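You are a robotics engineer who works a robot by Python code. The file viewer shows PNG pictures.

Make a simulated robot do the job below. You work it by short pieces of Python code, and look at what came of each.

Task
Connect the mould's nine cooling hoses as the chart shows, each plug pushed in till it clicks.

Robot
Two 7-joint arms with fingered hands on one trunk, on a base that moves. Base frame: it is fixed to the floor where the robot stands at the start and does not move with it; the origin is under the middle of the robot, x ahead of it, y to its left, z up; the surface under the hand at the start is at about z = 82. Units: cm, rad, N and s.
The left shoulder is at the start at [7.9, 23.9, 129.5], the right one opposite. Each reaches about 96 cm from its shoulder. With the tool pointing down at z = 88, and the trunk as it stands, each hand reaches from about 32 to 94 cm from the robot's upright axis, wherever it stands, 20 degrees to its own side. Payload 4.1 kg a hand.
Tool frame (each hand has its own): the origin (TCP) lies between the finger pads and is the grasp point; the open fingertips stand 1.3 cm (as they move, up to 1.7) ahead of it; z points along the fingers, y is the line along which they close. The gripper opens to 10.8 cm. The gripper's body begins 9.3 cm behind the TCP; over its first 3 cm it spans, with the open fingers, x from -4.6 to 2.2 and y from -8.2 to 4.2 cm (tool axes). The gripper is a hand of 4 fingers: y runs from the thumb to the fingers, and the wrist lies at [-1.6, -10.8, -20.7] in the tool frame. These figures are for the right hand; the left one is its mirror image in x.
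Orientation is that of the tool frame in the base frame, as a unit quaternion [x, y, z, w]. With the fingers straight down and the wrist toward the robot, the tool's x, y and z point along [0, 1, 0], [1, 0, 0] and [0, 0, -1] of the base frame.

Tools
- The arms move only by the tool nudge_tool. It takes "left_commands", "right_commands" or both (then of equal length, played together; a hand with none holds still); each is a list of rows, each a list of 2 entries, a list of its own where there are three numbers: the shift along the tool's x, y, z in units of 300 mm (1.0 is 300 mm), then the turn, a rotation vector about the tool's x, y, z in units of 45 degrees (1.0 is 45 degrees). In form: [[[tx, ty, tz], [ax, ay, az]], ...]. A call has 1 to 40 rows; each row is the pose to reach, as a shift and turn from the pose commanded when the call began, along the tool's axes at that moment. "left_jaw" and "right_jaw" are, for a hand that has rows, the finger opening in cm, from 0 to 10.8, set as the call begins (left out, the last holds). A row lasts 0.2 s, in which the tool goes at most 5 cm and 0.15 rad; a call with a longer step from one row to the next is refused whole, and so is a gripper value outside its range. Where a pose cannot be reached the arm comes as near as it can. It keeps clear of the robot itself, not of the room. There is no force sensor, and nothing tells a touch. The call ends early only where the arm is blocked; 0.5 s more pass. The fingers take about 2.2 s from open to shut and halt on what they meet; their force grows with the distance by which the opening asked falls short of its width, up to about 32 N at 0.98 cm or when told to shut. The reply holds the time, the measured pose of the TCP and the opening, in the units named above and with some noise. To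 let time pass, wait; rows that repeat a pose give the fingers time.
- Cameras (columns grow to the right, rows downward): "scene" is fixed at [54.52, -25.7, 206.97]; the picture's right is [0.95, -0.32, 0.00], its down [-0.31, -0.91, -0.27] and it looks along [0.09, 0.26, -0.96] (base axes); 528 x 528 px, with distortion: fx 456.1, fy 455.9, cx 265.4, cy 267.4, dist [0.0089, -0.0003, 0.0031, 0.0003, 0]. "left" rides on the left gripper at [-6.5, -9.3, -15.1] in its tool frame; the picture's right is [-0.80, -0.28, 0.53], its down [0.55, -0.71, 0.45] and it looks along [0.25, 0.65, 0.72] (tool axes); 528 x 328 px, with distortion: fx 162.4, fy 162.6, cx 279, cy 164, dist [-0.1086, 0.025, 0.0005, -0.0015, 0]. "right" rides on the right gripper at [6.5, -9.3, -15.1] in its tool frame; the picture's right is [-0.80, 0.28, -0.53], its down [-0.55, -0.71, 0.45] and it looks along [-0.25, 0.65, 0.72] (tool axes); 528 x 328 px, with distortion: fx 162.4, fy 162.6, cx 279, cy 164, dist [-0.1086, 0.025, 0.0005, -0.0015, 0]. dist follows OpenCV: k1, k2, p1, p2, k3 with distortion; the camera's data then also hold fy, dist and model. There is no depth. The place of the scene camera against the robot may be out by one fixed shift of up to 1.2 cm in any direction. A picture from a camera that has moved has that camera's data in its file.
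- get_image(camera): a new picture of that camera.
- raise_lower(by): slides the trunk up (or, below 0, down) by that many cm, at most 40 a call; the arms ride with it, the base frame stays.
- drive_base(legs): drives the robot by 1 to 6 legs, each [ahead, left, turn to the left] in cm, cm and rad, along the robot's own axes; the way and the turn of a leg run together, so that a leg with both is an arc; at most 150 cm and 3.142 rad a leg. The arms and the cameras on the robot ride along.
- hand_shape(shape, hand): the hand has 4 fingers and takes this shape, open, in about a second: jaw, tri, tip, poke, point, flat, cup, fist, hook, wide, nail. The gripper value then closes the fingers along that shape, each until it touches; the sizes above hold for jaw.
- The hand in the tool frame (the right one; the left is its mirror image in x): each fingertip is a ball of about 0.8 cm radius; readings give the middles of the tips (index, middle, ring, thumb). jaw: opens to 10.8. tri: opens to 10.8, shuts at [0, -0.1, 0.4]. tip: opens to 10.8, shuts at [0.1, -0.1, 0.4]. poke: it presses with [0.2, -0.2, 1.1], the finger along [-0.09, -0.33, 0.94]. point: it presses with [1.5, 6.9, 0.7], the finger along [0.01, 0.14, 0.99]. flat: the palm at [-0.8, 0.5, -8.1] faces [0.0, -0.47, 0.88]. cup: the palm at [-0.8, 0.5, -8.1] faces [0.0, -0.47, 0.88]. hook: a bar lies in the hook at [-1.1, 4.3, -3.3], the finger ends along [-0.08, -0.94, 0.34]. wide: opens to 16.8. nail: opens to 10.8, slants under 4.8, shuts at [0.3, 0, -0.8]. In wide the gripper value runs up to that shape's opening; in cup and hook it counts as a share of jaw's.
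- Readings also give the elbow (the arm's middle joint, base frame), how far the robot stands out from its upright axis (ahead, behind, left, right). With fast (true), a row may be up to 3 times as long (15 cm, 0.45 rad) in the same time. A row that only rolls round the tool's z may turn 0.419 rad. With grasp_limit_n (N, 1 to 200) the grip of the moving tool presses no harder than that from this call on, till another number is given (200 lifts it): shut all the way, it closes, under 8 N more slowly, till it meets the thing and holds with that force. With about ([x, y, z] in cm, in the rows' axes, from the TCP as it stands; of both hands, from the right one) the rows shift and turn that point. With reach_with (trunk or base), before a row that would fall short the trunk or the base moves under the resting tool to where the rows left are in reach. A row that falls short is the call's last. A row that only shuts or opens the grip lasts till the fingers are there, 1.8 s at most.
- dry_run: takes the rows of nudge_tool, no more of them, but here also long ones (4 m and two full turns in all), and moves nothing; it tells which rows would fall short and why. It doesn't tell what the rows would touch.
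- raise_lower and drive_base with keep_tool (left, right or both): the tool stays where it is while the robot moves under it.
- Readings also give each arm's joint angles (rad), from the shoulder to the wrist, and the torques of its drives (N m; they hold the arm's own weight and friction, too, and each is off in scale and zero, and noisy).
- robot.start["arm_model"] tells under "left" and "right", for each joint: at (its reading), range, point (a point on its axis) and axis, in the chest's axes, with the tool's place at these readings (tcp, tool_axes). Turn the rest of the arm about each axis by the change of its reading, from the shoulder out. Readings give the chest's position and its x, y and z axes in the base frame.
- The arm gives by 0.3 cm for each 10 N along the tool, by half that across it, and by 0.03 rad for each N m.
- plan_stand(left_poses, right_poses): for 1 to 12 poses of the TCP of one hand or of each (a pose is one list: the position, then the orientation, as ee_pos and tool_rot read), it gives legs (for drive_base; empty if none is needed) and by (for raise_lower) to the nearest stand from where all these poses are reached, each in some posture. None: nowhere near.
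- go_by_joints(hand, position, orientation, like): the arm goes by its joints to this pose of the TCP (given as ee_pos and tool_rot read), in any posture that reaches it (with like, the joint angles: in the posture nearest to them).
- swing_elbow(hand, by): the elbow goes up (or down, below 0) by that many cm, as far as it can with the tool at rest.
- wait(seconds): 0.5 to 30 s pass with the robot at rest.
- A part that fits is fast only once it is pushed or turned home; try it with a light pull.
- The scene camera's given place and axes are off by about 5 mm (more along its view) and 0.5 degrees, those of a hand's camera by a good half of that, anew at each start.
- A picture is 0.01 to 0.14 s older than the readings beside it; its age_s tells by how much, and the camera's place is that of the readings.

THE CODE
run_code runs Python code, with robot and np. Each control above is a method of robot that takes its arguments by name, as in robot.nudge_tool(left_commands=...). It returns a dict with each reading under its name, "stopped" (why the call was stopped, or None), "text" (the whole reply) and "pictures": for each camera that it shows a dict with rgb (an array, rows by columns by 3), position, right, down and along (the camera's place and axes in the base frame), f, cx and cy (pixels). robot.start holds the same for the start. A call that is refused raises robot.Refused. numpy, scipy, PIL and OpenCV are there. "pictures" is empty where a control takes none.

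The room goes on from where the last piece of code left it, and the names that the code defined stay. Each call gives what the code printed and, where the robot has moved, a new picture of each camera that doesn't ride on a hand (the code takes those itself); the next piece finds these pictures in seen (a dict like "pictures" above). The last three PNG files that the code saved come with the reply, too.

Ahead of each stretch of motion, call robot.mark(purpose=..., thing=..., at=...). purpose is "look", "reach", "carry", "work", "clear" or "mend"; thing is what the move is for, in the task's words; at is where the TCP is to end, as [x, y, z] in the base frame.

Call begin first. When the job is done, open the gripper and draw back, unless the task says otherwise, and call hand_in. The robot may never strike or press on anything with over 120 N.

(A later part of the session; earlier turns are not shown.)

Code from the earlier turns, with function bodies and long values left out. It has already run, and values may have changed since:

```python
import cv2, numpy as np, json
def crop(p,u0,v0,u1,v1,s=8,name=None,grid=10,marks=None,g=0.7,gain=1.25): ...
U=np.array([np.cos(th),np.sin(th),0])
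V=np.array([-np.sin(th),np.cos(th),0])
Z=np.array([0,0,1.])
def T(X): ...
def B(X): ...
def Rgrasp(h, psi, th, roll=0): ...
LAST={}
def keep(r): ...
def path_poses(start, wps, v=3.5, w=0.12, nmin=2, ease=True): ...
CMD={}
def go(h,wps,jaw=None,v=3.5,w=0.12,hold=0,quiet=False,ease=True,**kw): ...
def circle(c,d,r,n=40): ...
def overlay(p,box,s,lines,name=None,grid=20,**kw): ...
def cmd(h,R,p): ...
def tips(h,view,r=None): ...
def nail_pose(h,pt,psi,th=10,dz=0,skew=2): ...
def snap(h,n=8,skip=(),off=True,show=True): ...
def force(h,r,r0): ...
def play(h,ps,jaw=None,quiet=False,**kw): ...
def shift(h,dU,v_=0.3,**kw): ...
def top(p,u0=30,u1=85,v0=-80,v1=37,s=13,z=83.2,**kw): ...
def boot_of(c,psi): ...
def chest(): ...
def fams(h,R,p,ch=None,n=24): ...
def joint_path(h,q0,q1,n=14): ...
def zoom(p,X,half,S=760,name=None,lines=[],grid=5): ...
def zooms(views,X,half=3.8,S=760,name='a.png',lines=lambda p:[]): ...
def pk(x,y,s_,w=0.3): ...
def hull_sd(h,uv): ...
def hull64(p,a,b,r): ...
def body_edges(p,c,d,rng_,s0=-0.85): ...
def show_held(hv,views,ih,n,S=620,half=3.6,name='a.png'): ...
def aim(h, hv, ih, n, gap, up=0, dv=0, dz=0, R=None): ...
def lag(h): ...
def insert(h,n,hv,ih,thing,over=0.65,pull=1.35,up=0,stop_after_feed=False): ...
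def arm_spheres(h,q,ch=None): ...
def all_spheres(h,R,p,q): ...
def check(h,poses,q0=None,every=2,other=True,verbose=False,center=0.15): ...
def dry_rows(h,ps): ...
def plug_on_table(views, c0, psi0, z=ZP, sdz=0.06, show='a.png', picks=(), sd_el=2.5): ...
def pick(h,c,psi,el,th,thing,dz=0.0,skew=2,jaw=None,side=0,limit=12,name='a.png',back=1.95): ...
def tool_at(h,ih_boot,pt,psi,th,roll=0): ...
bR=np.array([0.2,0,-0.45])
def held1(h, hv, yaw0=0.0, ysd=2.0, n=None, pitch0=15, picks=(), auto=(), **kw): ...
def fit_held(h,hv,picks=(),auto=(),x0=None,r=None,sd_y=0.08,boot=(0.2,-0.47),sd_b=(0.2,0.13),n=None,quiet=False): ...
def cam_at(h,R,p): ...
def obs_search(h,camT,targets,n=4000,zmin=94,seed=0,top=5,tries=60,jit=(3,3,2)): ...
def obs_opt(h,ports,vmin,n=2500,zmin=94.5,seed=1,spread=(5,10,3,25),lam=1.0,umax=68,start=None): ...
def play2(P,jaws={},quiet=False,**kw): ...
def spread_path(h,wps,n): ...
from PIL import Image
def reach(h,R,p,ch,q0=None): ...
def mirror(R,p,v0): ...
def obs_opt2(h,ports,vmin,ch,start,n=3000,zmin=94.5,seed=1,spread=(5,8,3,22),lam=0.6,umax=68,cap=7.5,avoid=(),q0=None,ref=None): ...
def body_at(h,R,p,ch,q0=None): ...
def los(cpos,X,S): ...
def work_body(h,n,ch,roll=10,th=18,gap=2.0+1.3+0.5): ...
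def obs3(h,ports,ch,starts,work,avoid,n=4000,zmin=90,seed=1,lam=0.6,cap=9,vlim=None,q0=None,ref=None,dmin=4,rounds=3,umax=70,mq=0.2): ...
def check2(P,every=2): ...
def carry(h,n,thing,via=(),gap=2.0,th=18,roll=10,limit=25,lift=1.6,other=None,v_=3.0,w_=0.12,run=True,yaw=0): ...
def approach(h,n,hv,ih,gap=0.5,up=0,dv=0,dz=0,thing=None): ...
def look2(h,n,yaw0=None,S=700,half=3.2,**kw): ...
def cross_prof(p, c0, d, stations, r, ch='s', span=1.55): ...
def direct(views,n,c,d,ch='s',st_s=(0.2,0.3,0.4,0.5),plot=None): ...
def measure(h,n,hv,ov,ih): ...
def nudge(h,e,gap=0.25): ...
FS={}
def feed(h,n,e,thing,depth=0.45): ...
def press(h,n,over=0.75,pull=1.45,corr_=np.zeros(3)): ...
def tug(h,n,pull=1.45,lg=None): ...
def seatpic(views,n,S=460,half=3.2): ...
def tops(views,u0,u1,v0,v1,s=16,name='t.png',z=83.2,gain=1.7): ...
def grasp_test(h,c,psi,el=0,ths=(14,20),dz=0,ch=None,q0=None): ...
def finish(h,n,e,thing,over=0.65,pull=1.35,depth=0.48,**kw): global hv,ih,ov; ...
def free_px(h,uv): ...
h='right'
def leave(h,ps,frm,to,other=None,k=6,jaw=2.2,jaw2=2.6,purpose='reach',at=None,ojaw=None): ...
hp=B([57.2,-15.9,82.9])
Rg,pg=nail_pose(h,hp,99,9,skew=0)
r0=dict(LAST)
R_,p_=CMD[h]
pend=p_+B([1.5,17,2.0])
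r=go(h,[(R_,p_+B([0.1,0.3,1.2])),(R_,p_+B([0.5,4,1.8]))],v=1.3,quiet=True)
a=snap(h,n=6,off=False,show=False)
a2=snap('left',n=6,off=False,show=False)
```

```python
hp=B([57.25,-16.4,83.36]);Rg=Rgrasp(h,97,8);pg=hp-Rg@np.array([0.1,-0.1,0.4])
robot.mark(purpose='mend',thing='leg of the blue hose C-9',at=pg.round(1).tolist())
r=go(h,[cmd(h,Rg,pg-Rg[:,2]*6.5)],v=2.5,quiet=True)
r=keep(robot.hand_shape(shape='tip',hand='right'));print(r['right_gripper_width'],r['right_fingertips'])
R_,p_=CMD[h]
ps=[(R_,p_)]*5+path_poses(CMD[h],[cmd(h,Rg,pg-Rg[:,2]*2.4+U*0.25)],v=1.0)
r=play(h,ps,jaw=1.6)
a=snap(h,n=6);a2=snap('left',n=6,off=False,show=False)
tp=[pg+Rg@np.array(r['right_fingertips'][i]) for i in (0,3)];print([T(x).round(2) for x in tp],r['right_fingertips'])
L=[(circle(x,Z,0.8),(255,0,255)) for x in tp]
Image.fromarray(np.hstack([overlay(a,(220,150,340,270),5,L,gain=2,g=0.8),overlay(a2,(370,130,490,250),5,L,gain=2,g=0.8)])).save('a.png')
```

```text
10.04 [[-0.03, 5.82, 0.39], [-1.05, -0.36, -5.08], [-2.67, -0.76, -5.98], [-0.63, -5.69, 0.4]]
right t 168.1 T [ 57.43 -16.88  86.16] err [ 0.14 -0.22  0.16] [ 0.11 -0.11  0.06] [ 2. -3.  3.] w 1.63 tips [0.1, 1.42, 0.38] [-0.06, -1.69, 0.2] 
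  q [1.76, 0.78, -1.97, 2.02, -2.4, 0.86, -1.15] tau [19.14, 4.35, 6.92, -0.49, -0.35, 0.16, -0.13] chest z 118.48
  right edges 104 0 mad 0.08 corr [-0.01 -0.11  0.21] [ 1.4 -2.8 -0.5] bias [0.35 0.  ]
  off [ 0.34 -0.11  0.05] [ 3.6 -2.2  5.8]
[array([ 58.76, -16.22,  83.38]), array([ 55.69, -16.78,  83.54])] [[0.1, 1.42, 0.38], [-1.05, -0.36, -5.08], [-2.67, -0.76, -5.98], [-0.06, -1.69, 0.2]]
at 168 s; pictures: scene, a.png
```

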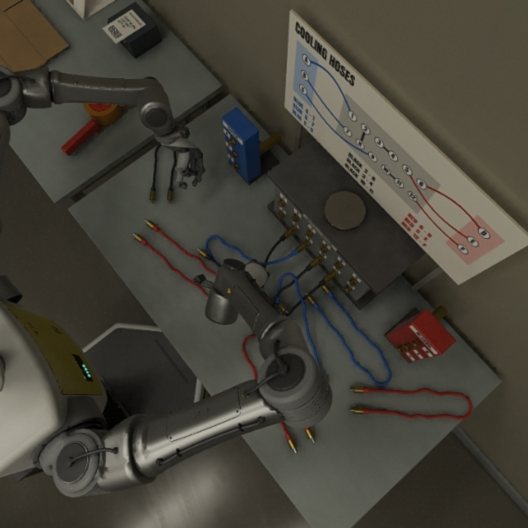

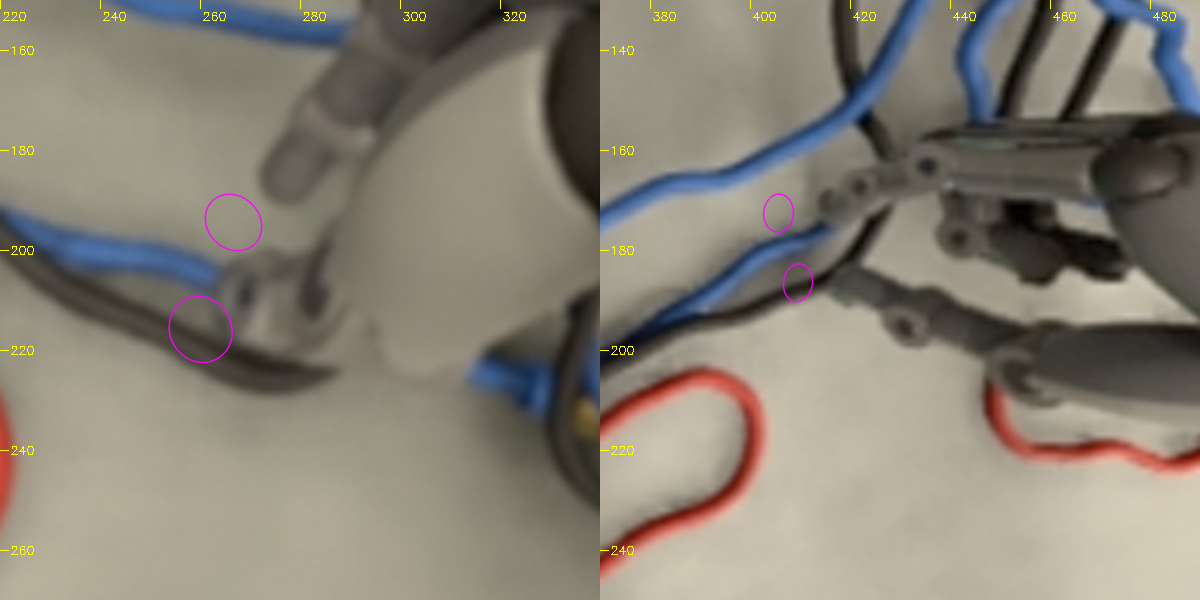

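```python
r0=dict(LAST)
r=go(h,[cmd(h,Rg,pg-Rg[:,2]*1.0+U*0.55),cmd(h,Rg,pg+U*0.08)],v=0.8,quiet=True);print(force(h,r,r0))
R_,p_=CMD[h];r=play(h,[(R_,p_)],jaw=0,grasp_limit_n=8,quiet=True);print(r['right_gripper_width'],r['right_fingertips'])
a=snap(h,n=6,off=False,show=False);a2=snap('left',n=6,off=False,show=False);print(T(a['tool'][1]-pg).round(2))
Image.fromarray(np.hstack([crop(a,220,150,320,250,s=6,gain=2,g=0.8),crop(a2,370,140,470,240,s=6,gain=2,g=0.8)])).save('a.png')
```

```text
[-0.5 -0.4  0.2]
0.0 [[0.23, 0.32, 0.35], [-1.05, -0.36, -5.08], [-2.67, -0.76, -5.98], [0.13, -0.7, 0.51]]
[0.05 0.13 0.16]
at 171 s; pictures: scene, a.png
```

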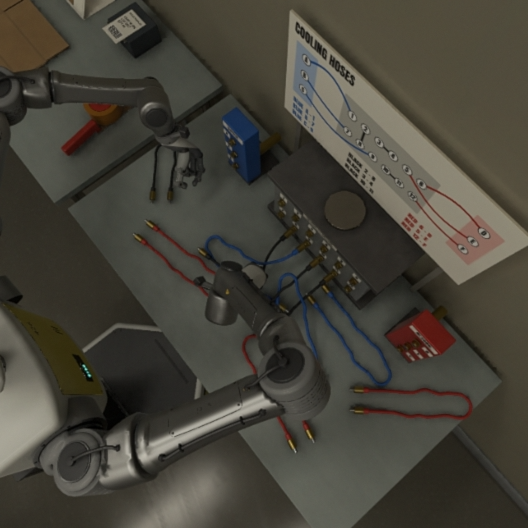

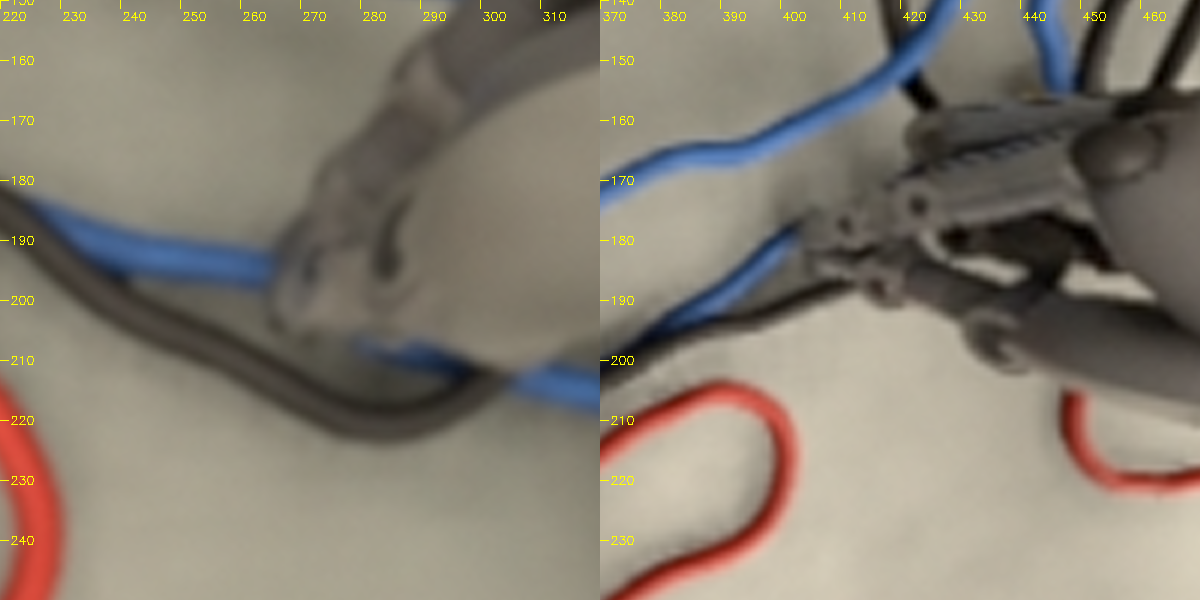

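```python
R_,p_=CMD[h];r=play(h,[(R_,p_)],jaw=1.5,quiet=True);r0=dict(LAST);l0=lag(h)
r=play(h,[(R_,p_-Z*0.25),(R_,p_-Z*0.45)],quiet=True);print(force(h,r,r0),(lag(h)-l0).round(2),r['right_fingertips'])
a=snap(h,n=6,off=False,show=False);a2=snap('left',n=6,off=False,show=False);print([T(x).round(2) for x in tips(h,a)])
Image.fromarray(np.hstack([crop(a,220,150,320,250,s=6,gain=2,g=0.8),crop(a2,370,140,470,240,s=6,gain=2,g=0.8)])).save('a.png')
```

```text
[-0.  -0.3 -0.4] [ 0.12 -0.17  0.03] [[0.09, 1.51, 0.44], [-0.91, -0.38, -5.12], [-2.71, -0.76, -6.03], [-0.02, -1.57, 0.37]]
[array([ 58.97, -16.09,  82.99]), array([ 55.93, -16.57,  83.05])]
at 173 s; pictures: scene, a.png
```

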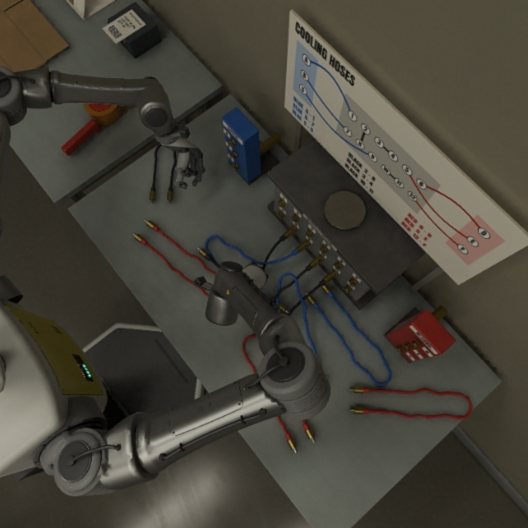

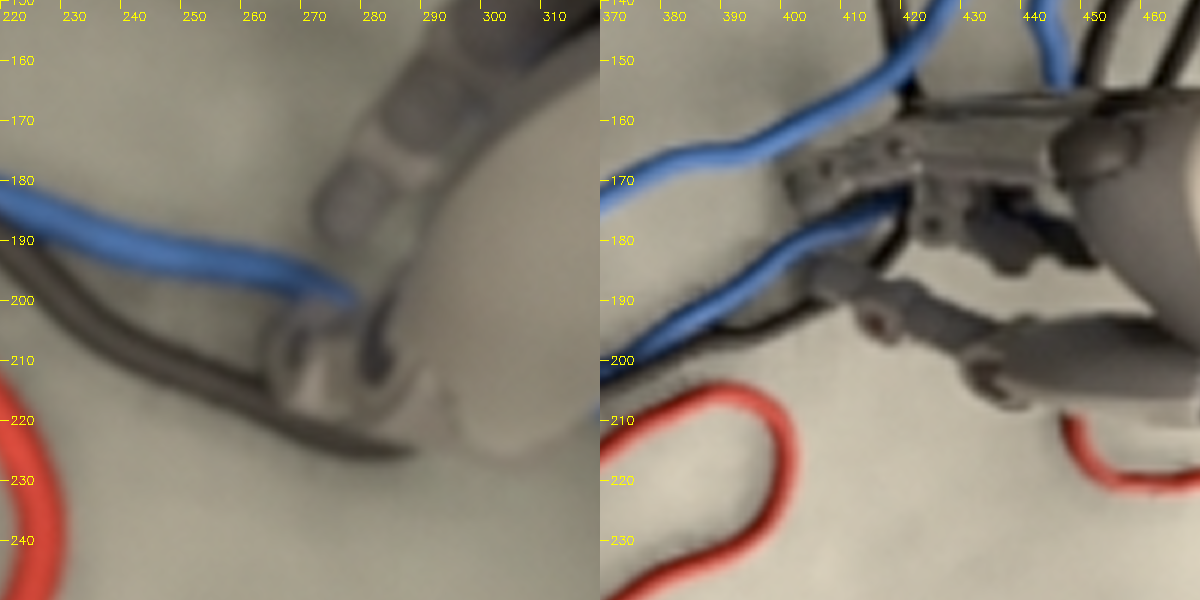

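```python
R_,p_=CMD[h]
r=play(h,[(R_,p_-Z*0.3-U*0.1)],quiet=True);F=force(h,r,r0);print(F,(lag(h)-l0).round(2),r['right_fingertips'])
R_,p_=CMD[h];r=play(h,[(R_,p_)],jaw=0,grasp_limit_n=8,quiet=True);print(force(h,r,r0),r['right_gripper_width'],r['right_fingertips'])
a=snap(h,n=6,off=False,show=False);a2=snap('left',n=6,off=False,show=False);print([T(x).round(2) for x in tips(h,a)])
Image.fromarray(np.hstack([crop(a,220,150,320,250,s=6,gain=2,g=0.8),crop(a2,370,140,470,240,s=6,gain=2,g=0.8)])).save('a.png')
```

```text
[ 0.2  1.1 -6.6] [ 0.09 -0.11  0.27] [[0.09, 1.51, 0.44], [-0.91, -0.38, -5.12], [-2.71, -0.76, -6.03], [0.01, -1.47, 0.31]]
[ 2.3  1.  -9.9] 0.01 [[0.09, 0.75, 0.53], [-0.91, -0.38, -5.12], [-2.71, -0.76, -6.03], [-0.05, -1.28, 0.38]]
[array([ 58.06, -16.18,  82.98]), array([ 56.06, -16.58,  83.12])]
at 175 s; pictures: scene, a.png
```

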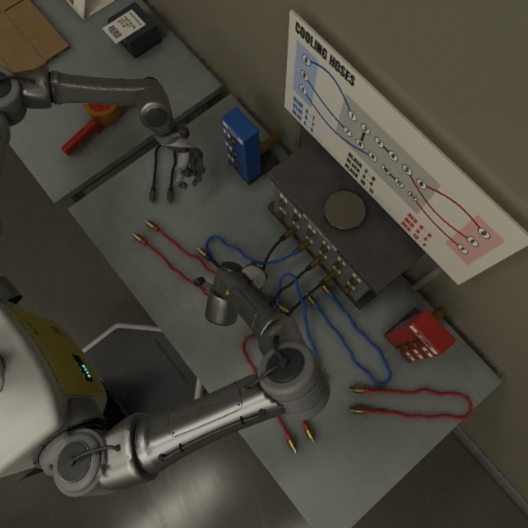

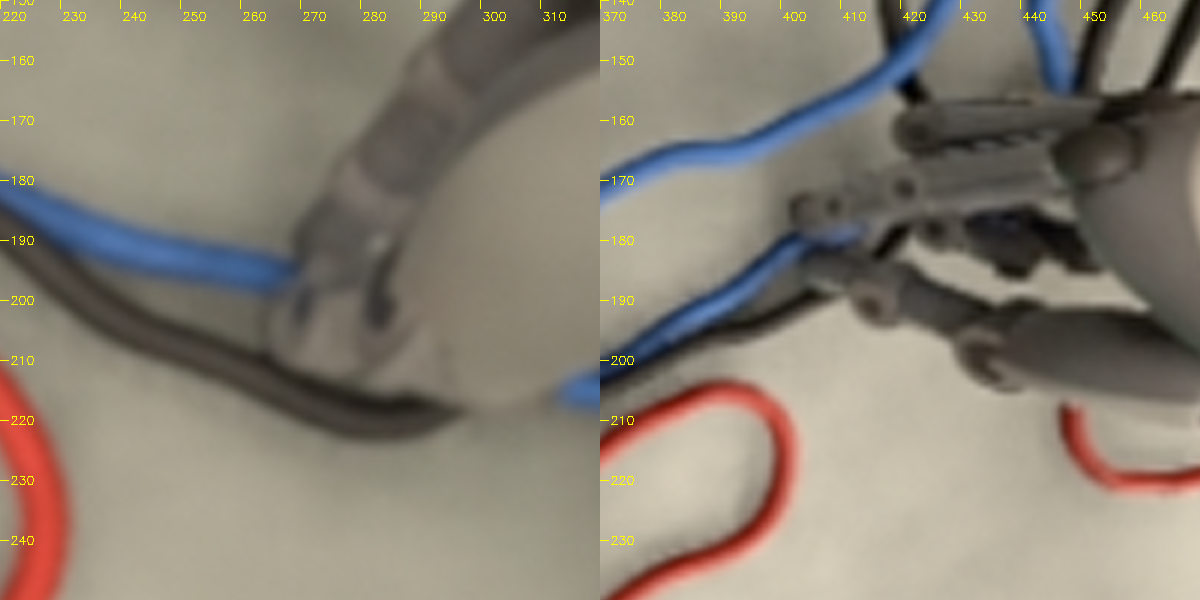

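```python
R_,p_=CMD[h];pend=p_+B([1.5,19,2.0])
robot.mark(purpose='work',thing='pull the blue hose C-9 out from under the black loop',at=pend.round(1).tolist())
r=go(h,[(R_,p_+B([0.0,0.2,1.0])),(R_,p_+B([0.6,5,1.8]))],v=1.3,quiet=True);print(r['right_gripper_width'],r['right_fingertips'])
a=snap(h,n=6,off=False,show=False);a2=snap('left',n=6,off=False,show=False)
Image.fromarray(np.hstack([crop(a,180,120,380,270,s=3.8,gain=2,g=0.8),crop(a2,300,110,500,260,s=3.8,gain=2,g=0.8)])).save('a.png')
```

```text
0.01 [[0.2, 0.31, 0.45], [-0.86, -0.39, -5.98], [-2.67, -0.6, -6.71], [0.07, -0.69, 0.44]]
at 178 s; pictures: scene, a.png
```

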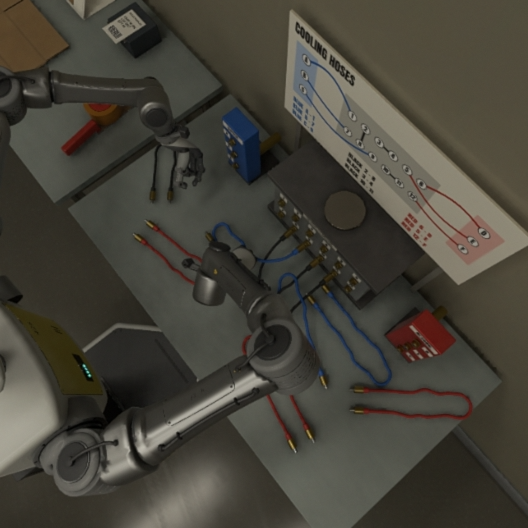

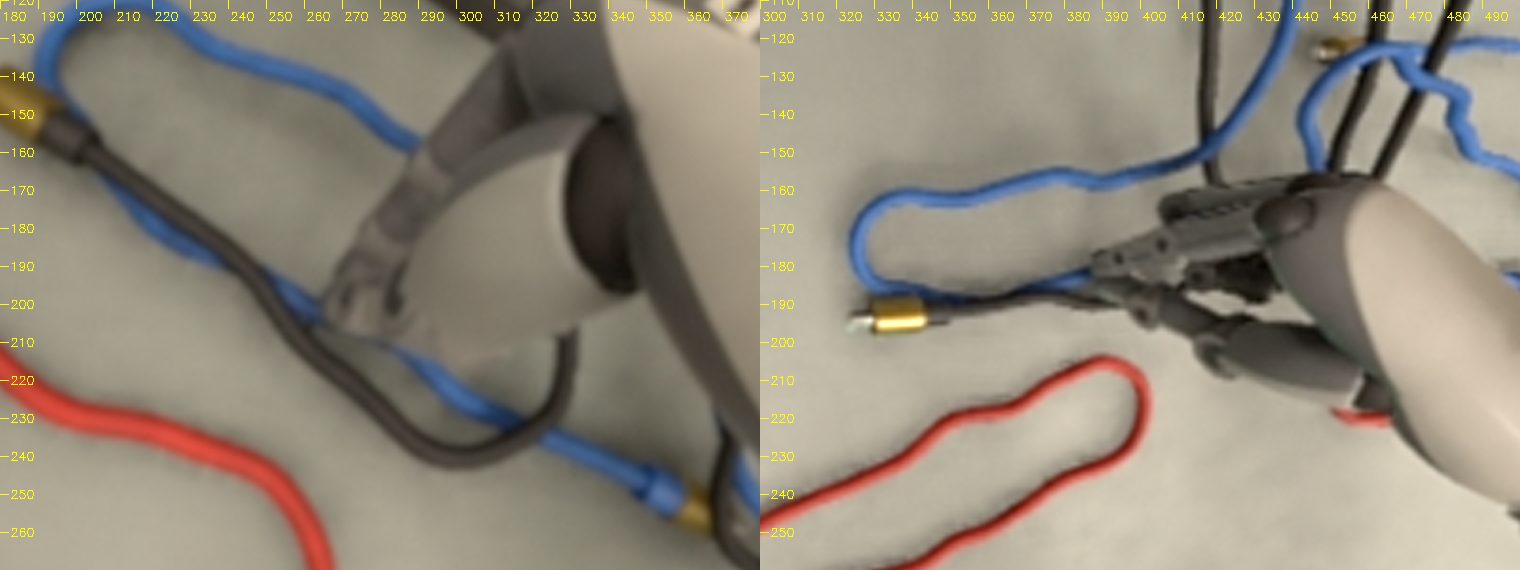

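```python
hv=snap('right');ov=snap('left');sv=snap('scene')
tops([hv,ov],46,76,-32,8,s=19,z=83.0)
top(sv,46,76,-32,8,s=19,z=83,name='b.png',gain=1.7)
print(LAST['text'][:300])
```

```text
right edges 95 0 mad 0.08 corr [ 0.06 -0.2   0.13] [-1.  -5.8  0.8] bias [0.34 0.  ]
  off [0.28 0.04 0.12] [4.6 2.8 3.5]
  left edges 65 7 mad 0.11 corr [ 0.15 -0.04 -0.26] [-1.7  2.7  4.1] bias [0.2 0.2]
  off [-0.1  -0.01  0.14] [-1.1  0.7 -3.1]
time_s: 176.8
left_ee_pos: [52.43, 32.74, 93.15]
left_tool_rot: [0.381, 0.821, -0.425, 0.011]
left_gripper_width: 2.64
left_shape: nail
left_fingertips: [[-0.2, 2.07, -0.64], [1.06, -0.38, -5.08], [2.79, -0.7, -6.03], [-0.08, -2.13, -0.86]]
left_joint angles: [1.297, 1.203, -1.504, 1.489, -1.089, 1.
at 178 s; pictures: t.png, b.png
```

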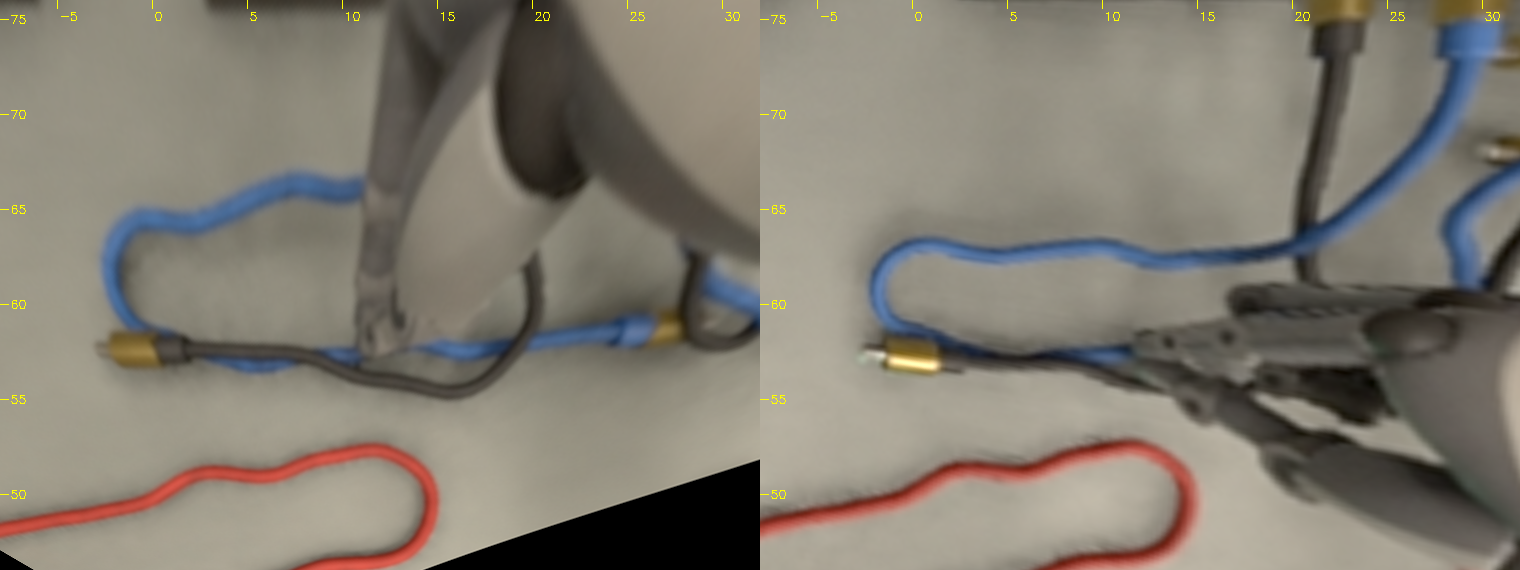

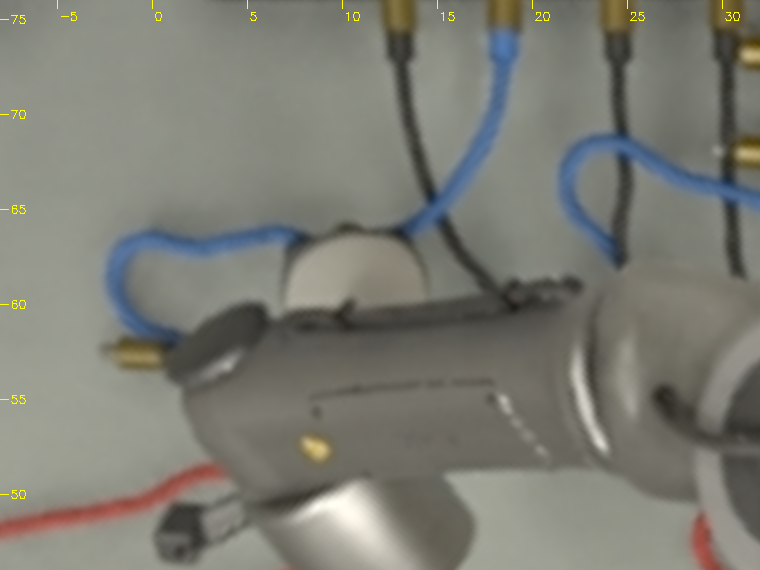

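```python
k2b,k2b_ps,k2b_el=plug_on_table([hv,ov,sv],B([57.3,0.7,83.5]),88,z=83.5,sdz=0.4,sd_el=6,show='a.png')
grasp_test('right',k2b,k2b_ps)
Rg,pg=nail_pose(h,boot_of(k2b,k2b_ps),k2b_ps,18)
hi=cmd(h,Rg,pg-Rg[:,2]*6.5);R_,p_=CMD[h]
ps=path_poses(CMD[h],[(R_,p_+Z*3.5+V*1),hi]);check(h,ps)
```

```text
plug [57.3   0.29 83.5  85.71 -3.2  -0.27] [36, 44, 42]
right 14 margin 0.49 [ 1.6  0.4 -1.7  1.8 -2.4  1.2 -1. ] [(14.0, ('ring', 'p8')), (14.2, ('pip', 'foot')), (14.4, ('mcp', 's7'))]
right 20 margin 0.36 [ 1.4  0.5 -1.5  1.8 -2.5  1.2 -1.1] [(14.0, ('mcp', 'p8')), (14.1, ('ring', 'p8')), (14.2, ('pip', 'foot'))]
rows 6 margin 0.54 ik err 0.0 q end [1.72, 0.53, -1.74, 1.9, -2.31, 1.11, -0.89]
   [(3.8, ('thumbIP', 'table'), 0), (4.2, ('dip', 'table'), 0), (4.4, ('mid', 'table'), 0), (4.6, ('ring', 'table'), 0), (6.1, ('pip', 'table'), 0), (6.8, ('thenar', 'table'), 0), (7.4, ('wrist', 'table'), 0)]
at 178 s; pictures: a.png
```

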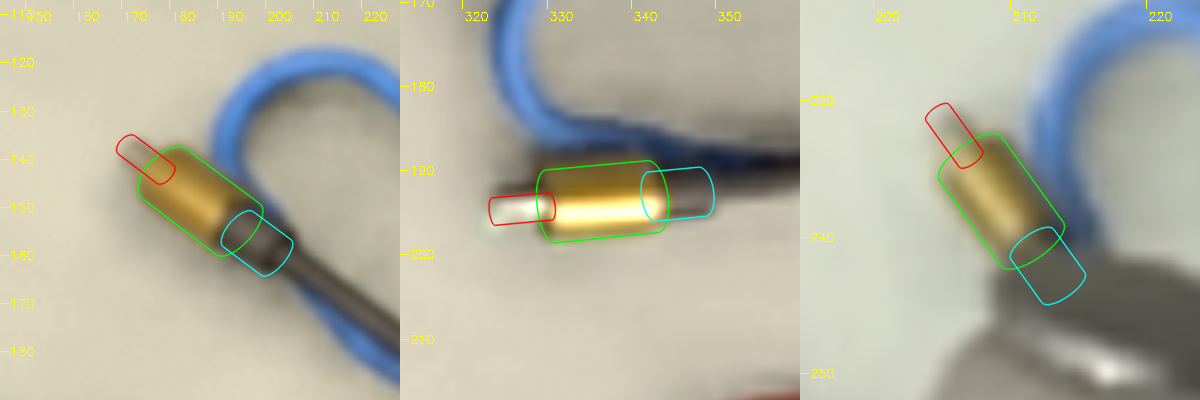

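```python
Rg,pg=nail_pose(h,boot_of(k2b,k2b_ps),k2b_ps,16,dz=0.15)
robot.mark(purpose='reach',thing='second plug of the black hose 2-8',at=pg.round(1).tolist())
r=play(h,ps,quiet=True)
r=keep(robot.hand_shape(shape='nail',hand='right'))
ps=[CMD[h]]*3+path_poses(CMD[h],[cmd(h,Rg,pg-Rg[:,2]*3.6)],v=0.7)
r=play(h,ps,jaw=2.6)
hv=snap('right');ov2=snap('left')
k2b,k2b_ps,k2b_el=plug_on_table([hv,ov2],k2b,k2b_ps,z=83.5,sdz=0.3,sd_el=5,show='a.png')
```

```text
right t 184.5 T [56.92 -2.65 86.6 ] err [ 0.02 -0.12  0.2 ] [ 0.12 -0.1   0.28] [2. 5. 3.] w 2.69 tips [0.23, 2.1, -0.78] [0.04, -2.13, -0.85] 
  q [1.72, 0.46, -1.78, 1.86, -2.31, 1.1, -0.86] tau [20.4, 6.57, 7.85, -0.94, -0.4, 0.17, -0.1] chest z 118.33
  right edges 140 0 mad 0.1 corr [ 0.04 -0.22  0.1 ] [-1.2 -3.6  0.6] bias [0.38 0.  ]
  off [ 0.22 -0.04  0.23] [5.3 7.4 4.5]
  left edges 65 7 mad 0.11 corr [ 0.2  -0.03 -0.28] [-1.9  1.7  3.2] bias [0.18 0.26]
  off [-0.12 -0.06  0.19] [-0.   0.7 -2.5]
plug [57.33  0.31 83.44 84.85 -9.71 -0.15] [44, 44]
at 185 s; pictures: scene, a.png
```

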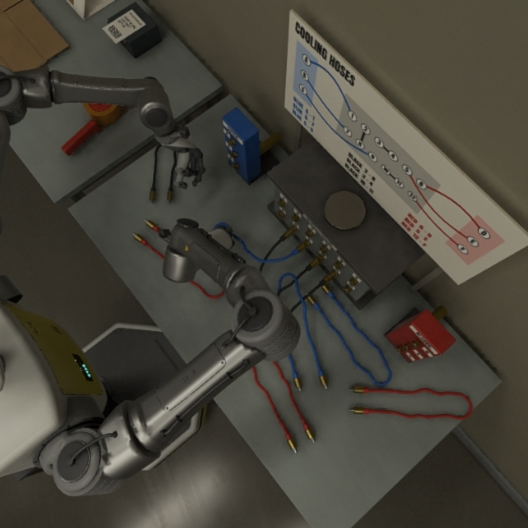

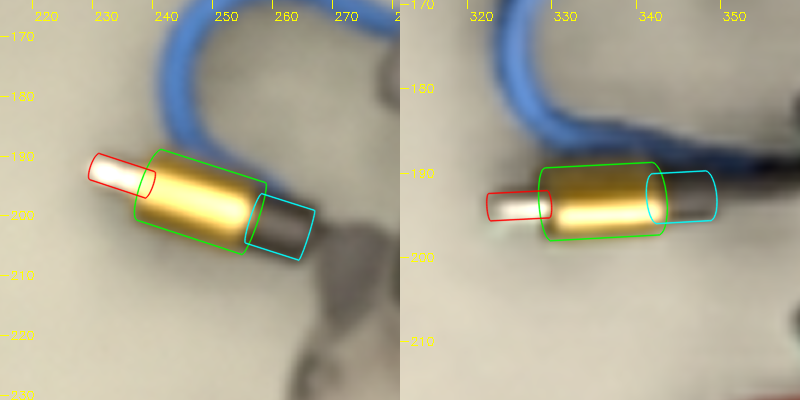

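```python
b=pick('right',k2b,k2b_ps,-8,14,'second plug of the black hose 2-8',dz=0.1)
```

```text
down F [ 0.6  0.5 -1.5] [0.23, 2.1, -0.78] [0.04, -2.13, -0.85]
true-aim [-0.02 -0.05 -0.04]
shut w 0.9 [0.36, 1.09, -0.85] [0.21, -1.21, -0.92]
at 188 s; pictures: scene, a.png
```

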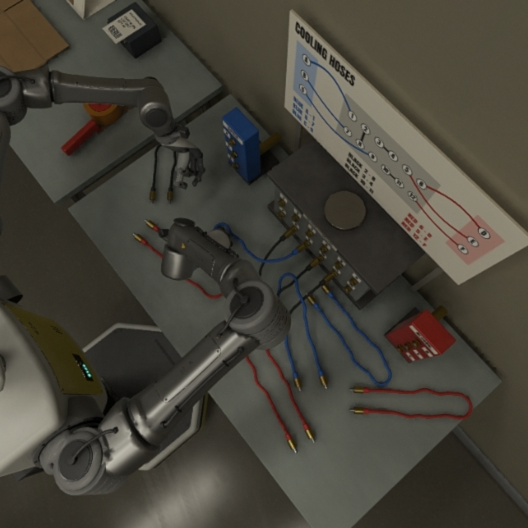

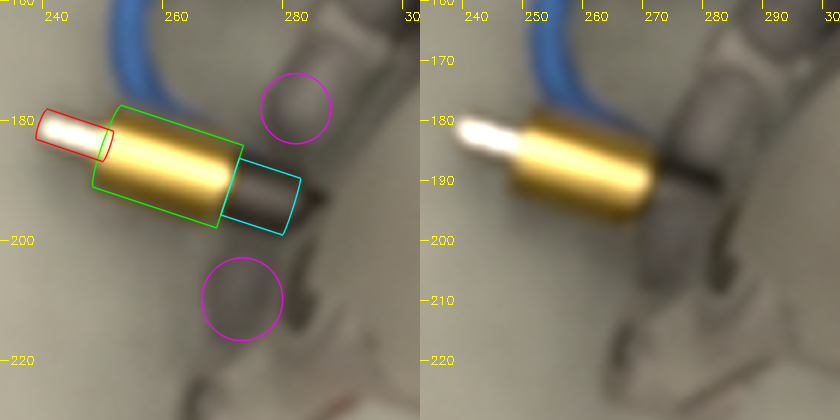

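```python
n=2
via=[tool_at(h,bR,[58.5,-3.5,90],72,15,0),tool_at(h,bR,[63.5,-10,96],32,17,5)]
ps=carry(h,n,'',via,run=False,yaw=-4,th=18)
r=carry(h,n,'second plug of the black hose 2-8, to socket 2',via,yaw=-4,th=18)
hv=snap('right');ov=snap('left')
ih=held1(h,hv,yaw0=-4,ysd=4,n=n,auto=[ov],sd_b=(0.25,0.25))
show_held(hv,[hv,ov],ih,n,S=600)
Image.fromarray(np.hstack([crop(hv,0,0,528,328,s=1.5,gain=1.6,g=0.8),crop(ov,0,0,528,328,s=1.5,gain=1.6,g=0.8)])).save('b.png')
```

```text
rows 16 margin 0.43 ik err 0.0 q end [1.81, 0.48, -1.76, 1.3, -1.6, 1.58, -0.24]
   [(3.2, ('thumbIP', 'table'), 0), (3.7, ('dip', 'table'), 0), (3.7, ('mid', 'table'), 0), (3.8, ('ring', 'table'), 0), (5.6, ('pip', 'table'), 0), (5.7, ('thumbIP', 's1'), 15), (6.1, ('thenar', 'table'), 0)]
  dry: every row is in reach
lifted w 0.8
right t 192.2 T [ 68.82 -14.48  96.83] err [ 0.23 -0.22  0.23] [ 0.25 -0.07  0.12] [ 1. -1.  5.] w 0.61 tips [0.36, 1.09, -0.85] [0.21, -1.21, -0.92] 
  q [1.74, 0.51, -1.64, 1.33, -1.7, 1.66, -0.24] tau [22.9, 6.42, 8.06, -2.86, 0.18, 0.53, -0.1] chest z 118.1
  right edges 39 44 mad 0.1 corr [-0.26  0.04 -0.06] [-3.9  9.6 -9.7] bias [ 0.48 -0.48]
  off [ 0.23 -0.07  0.22] [ 2.5 12.7  7.7]
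  left edges 65 7 mad 0.12 corr [ 0.18 -0.04 -0.29] [-2.4  1.8  3.2] bias [0.17 0.07]
  off [-0.13 -0.06  0.2 ] [-0.1  1.3 -2.4]
boot [ 0.24 -0.04 -0.58] yaw,pitch [-2.8 11. ] bias 0.07 tip [ 4.55 -0.25  0.25] sd [0.02 0.06 0.05] skew 3.7
  res [[-0.4, 0.1, -0.5, 0.3, -0.1, -0.3], (21, 1.2), (17, 1.5)]
  tip gap,left,up [ 2.03 -0.19  0.68] dir [-2.3  7.1]
at 192 s; pictures: scene, a.png, b.png
```

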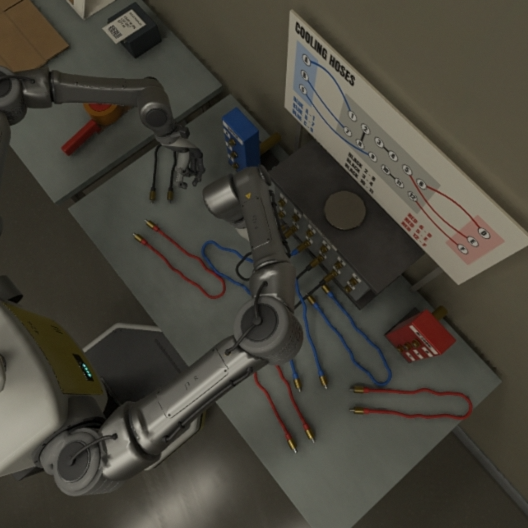

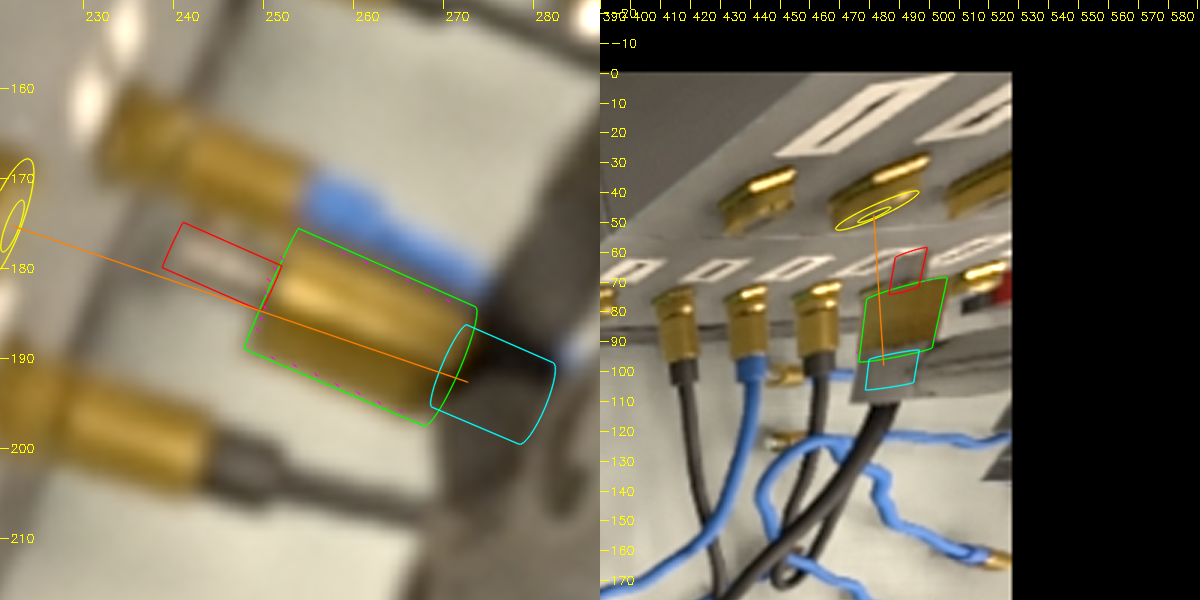

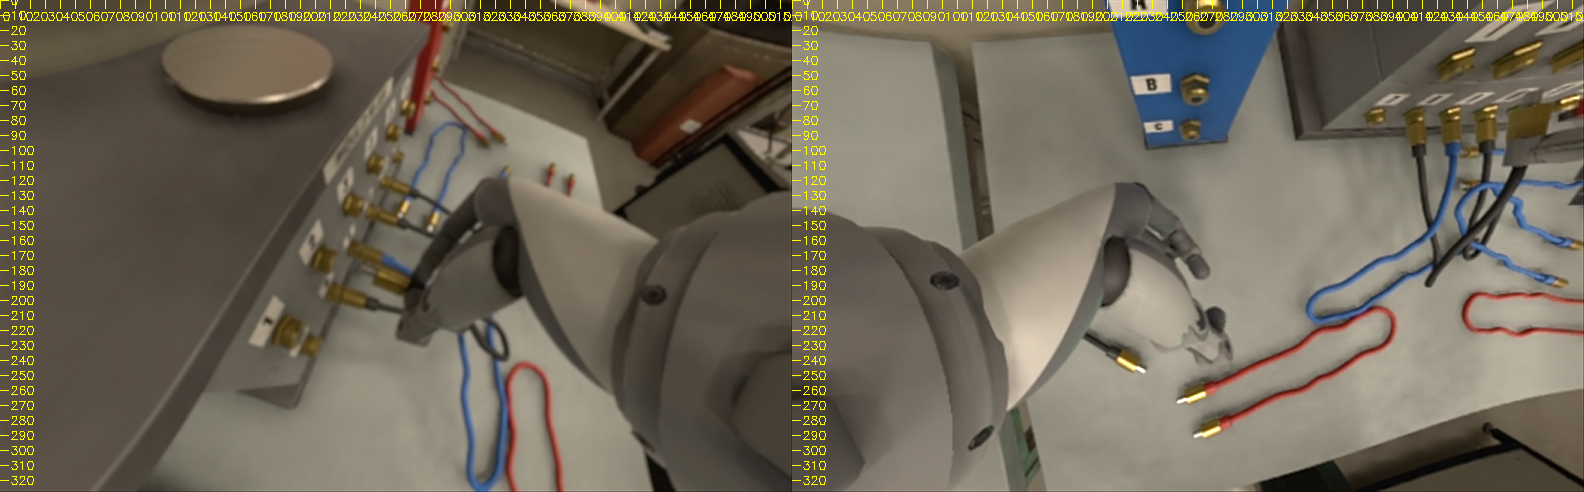

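```python
r=approach(h,n,hv,ih,gap=0.45,up=0.5,dz=-0.05)
hv,ov,ih=look2(h,n,S=600,sd_b=(0.25,0.25));e=measure(h,n,hv,ov,ih);print(e.round(2))
```

```text
clear at seat [(2.22, 'thumbIP', 's1'), (2.59, 'dip', 's3'), (2.69, 'pip', 's3')]
  right edges 0 34 mad 0.1 corr [ 0.07  0.04 -0.07] [-1.7 -0.5 -1.7] bias [-0.   -0.59]
  off [ 0.09 -0.1   0.14] [0.7 1.4 1.8]
  left edges 65 6 mad 0.11 corr [ 0.18 -0.04 -0.27] [-2.1  2.   3.4] bias [0.18 0.35]
  off [-0.13 -0.07  0.19] [-0.3  1.  -2.7]
boot [ 0.33 -0.18 -0.76] yaw,pitch [-1. 12.] bias -0.33 tip [ 4.63 -0.26  0.15] sd [0.02 0.04 0.05] skew 3.7
  res [[-2.2, 0.5, -1.2, 0.6, -0.1, -1.9], (22, 0.8), (11, 0.9)]
  tip gap,left,up [ 0.54 -0.07  0.04] dir [-1.9 -0.1]
   right across [-0.    0.93 -0.37] socket mid 0.0 dia 1.68 step [13. 16.] | plug mid 0.01 dia 1.54 step [18. 18.]
   left across [-0.    0.45 -0.89] socket mid 0.02 dia 1.8 step [19. 17.] | plug mid 0.06 dia 1.7 step [21.  4.]
   direct: tip left,up [-0.07 -0.01]  socket is off the model by [-0.01 -0.03]
[ 0.54 -0.07  0.01]
at 194 s; pictures: scene, a.png
```

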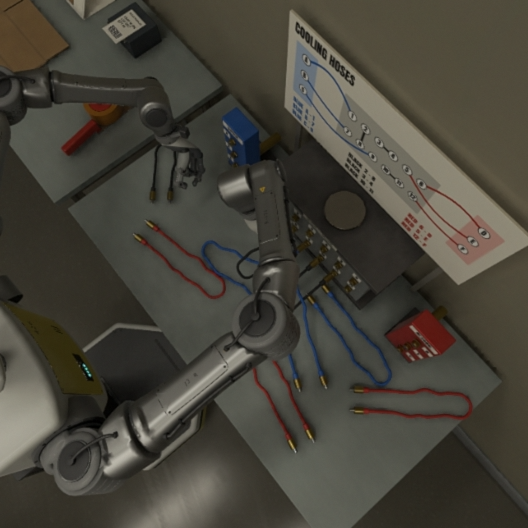

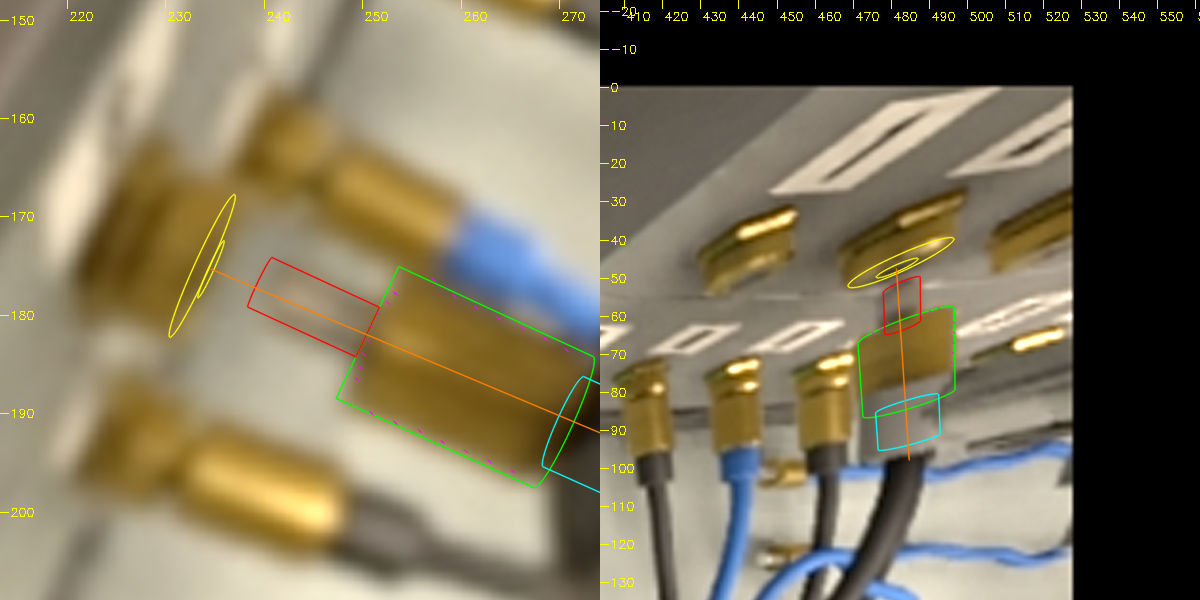

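```python
e=np.array([0.52,-0.06,0.04])
ok=finish(h,n,e,'second plug of the black hose 2-8, into socket 2',over=0.7)
if ok:
    sv=snap('scene');tops([ov,hv,sv],44,78,-34,8,s=12)
```

```text
feed F [3.1 1.7 0.5] lag [-0.16  0.09 -0.01] w 0.6
  right edges 0 32 mad 0.12 corr [-0.04  0.06 -0.01] [-4.3 -1.9 -1.5] bias [ 0.   -0.54]
  off [ 0.   -0.    0.07] [ 2.9  0.9 -2.6]
  left edges 65 7 mad 0.1 corr [ 0.16 -0.03 -0.28] [-2.3  2.3  3.6] bias [0.17 0.35]
  off [-0.15 -0.07  0.22] [-0.6  0.9 -2.9]
boot [ 0.28 -0.05 -0.68] yaw,pitch [-0.7 11.9] bias -0.32 tip [ 4.58 -0.1   0.23] sd [0.02 0.04 0.06] skew 4.7
  res [[-1.2, 0.3, -0.8, 0.1, -0.1, -1.9], (20, 0.7), (8, 1.2)]
  tip gap,left,up [-0.33 -0.07 -0.19] dir [-2.5 -0.1]
HALT: not sure it entered
at 195 s; pictures: scene, a.png
```

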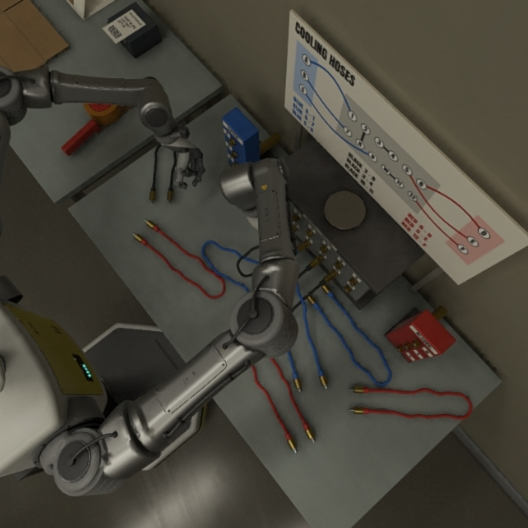

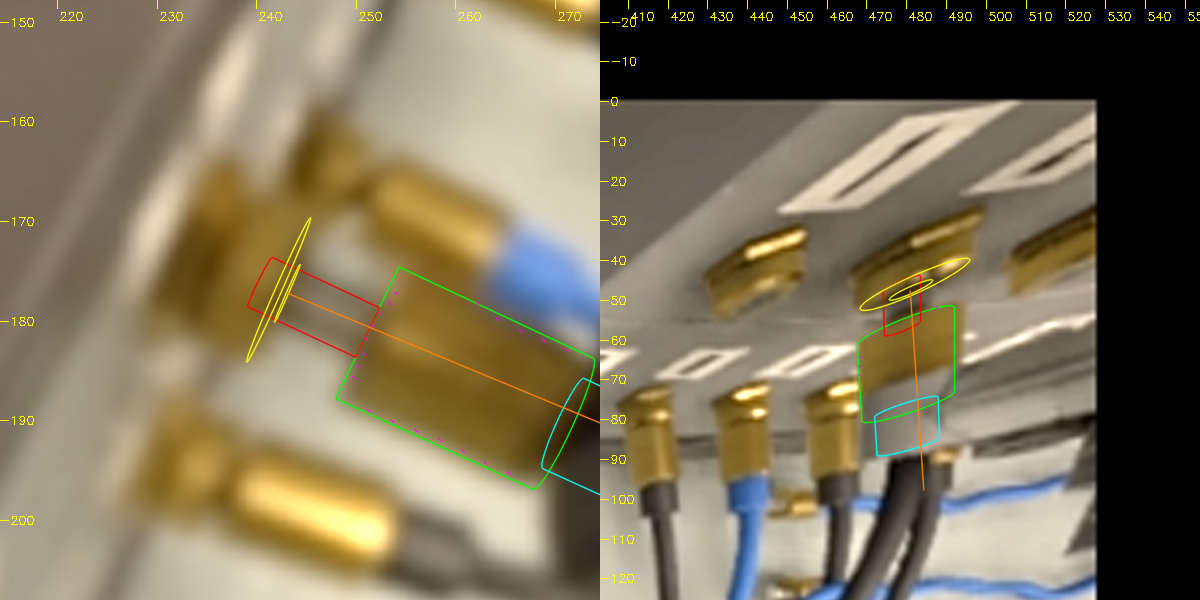

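```python
def press_show(h,n,**kw):
    global hv,ov
    ok=press(h,n,**kw);oh='left' if h=='right' else 'right';hv=snap(h,off=False,show=False);ov=snap(oh,off=False,show=False);seatpic([FS['seat'],ov,hv],n);return ok
ok=press_show(h,n,over=0.7,pull=1.35)
sv=snap('scene');tops([ov,hv,sv],44,78,-34,8,s=12)
```

```text
press F [16.7  1.9 -0.2] lag [-0.74  0.17  0.06] short of seat 0.04 w 0.6
pull F [-11.9   1.1  -0.5] lag [0.35 0.01 0.01] gave 0.25 w 0.6
LATCHED
at 198 s; pictures: scene, a.png, t.png
```

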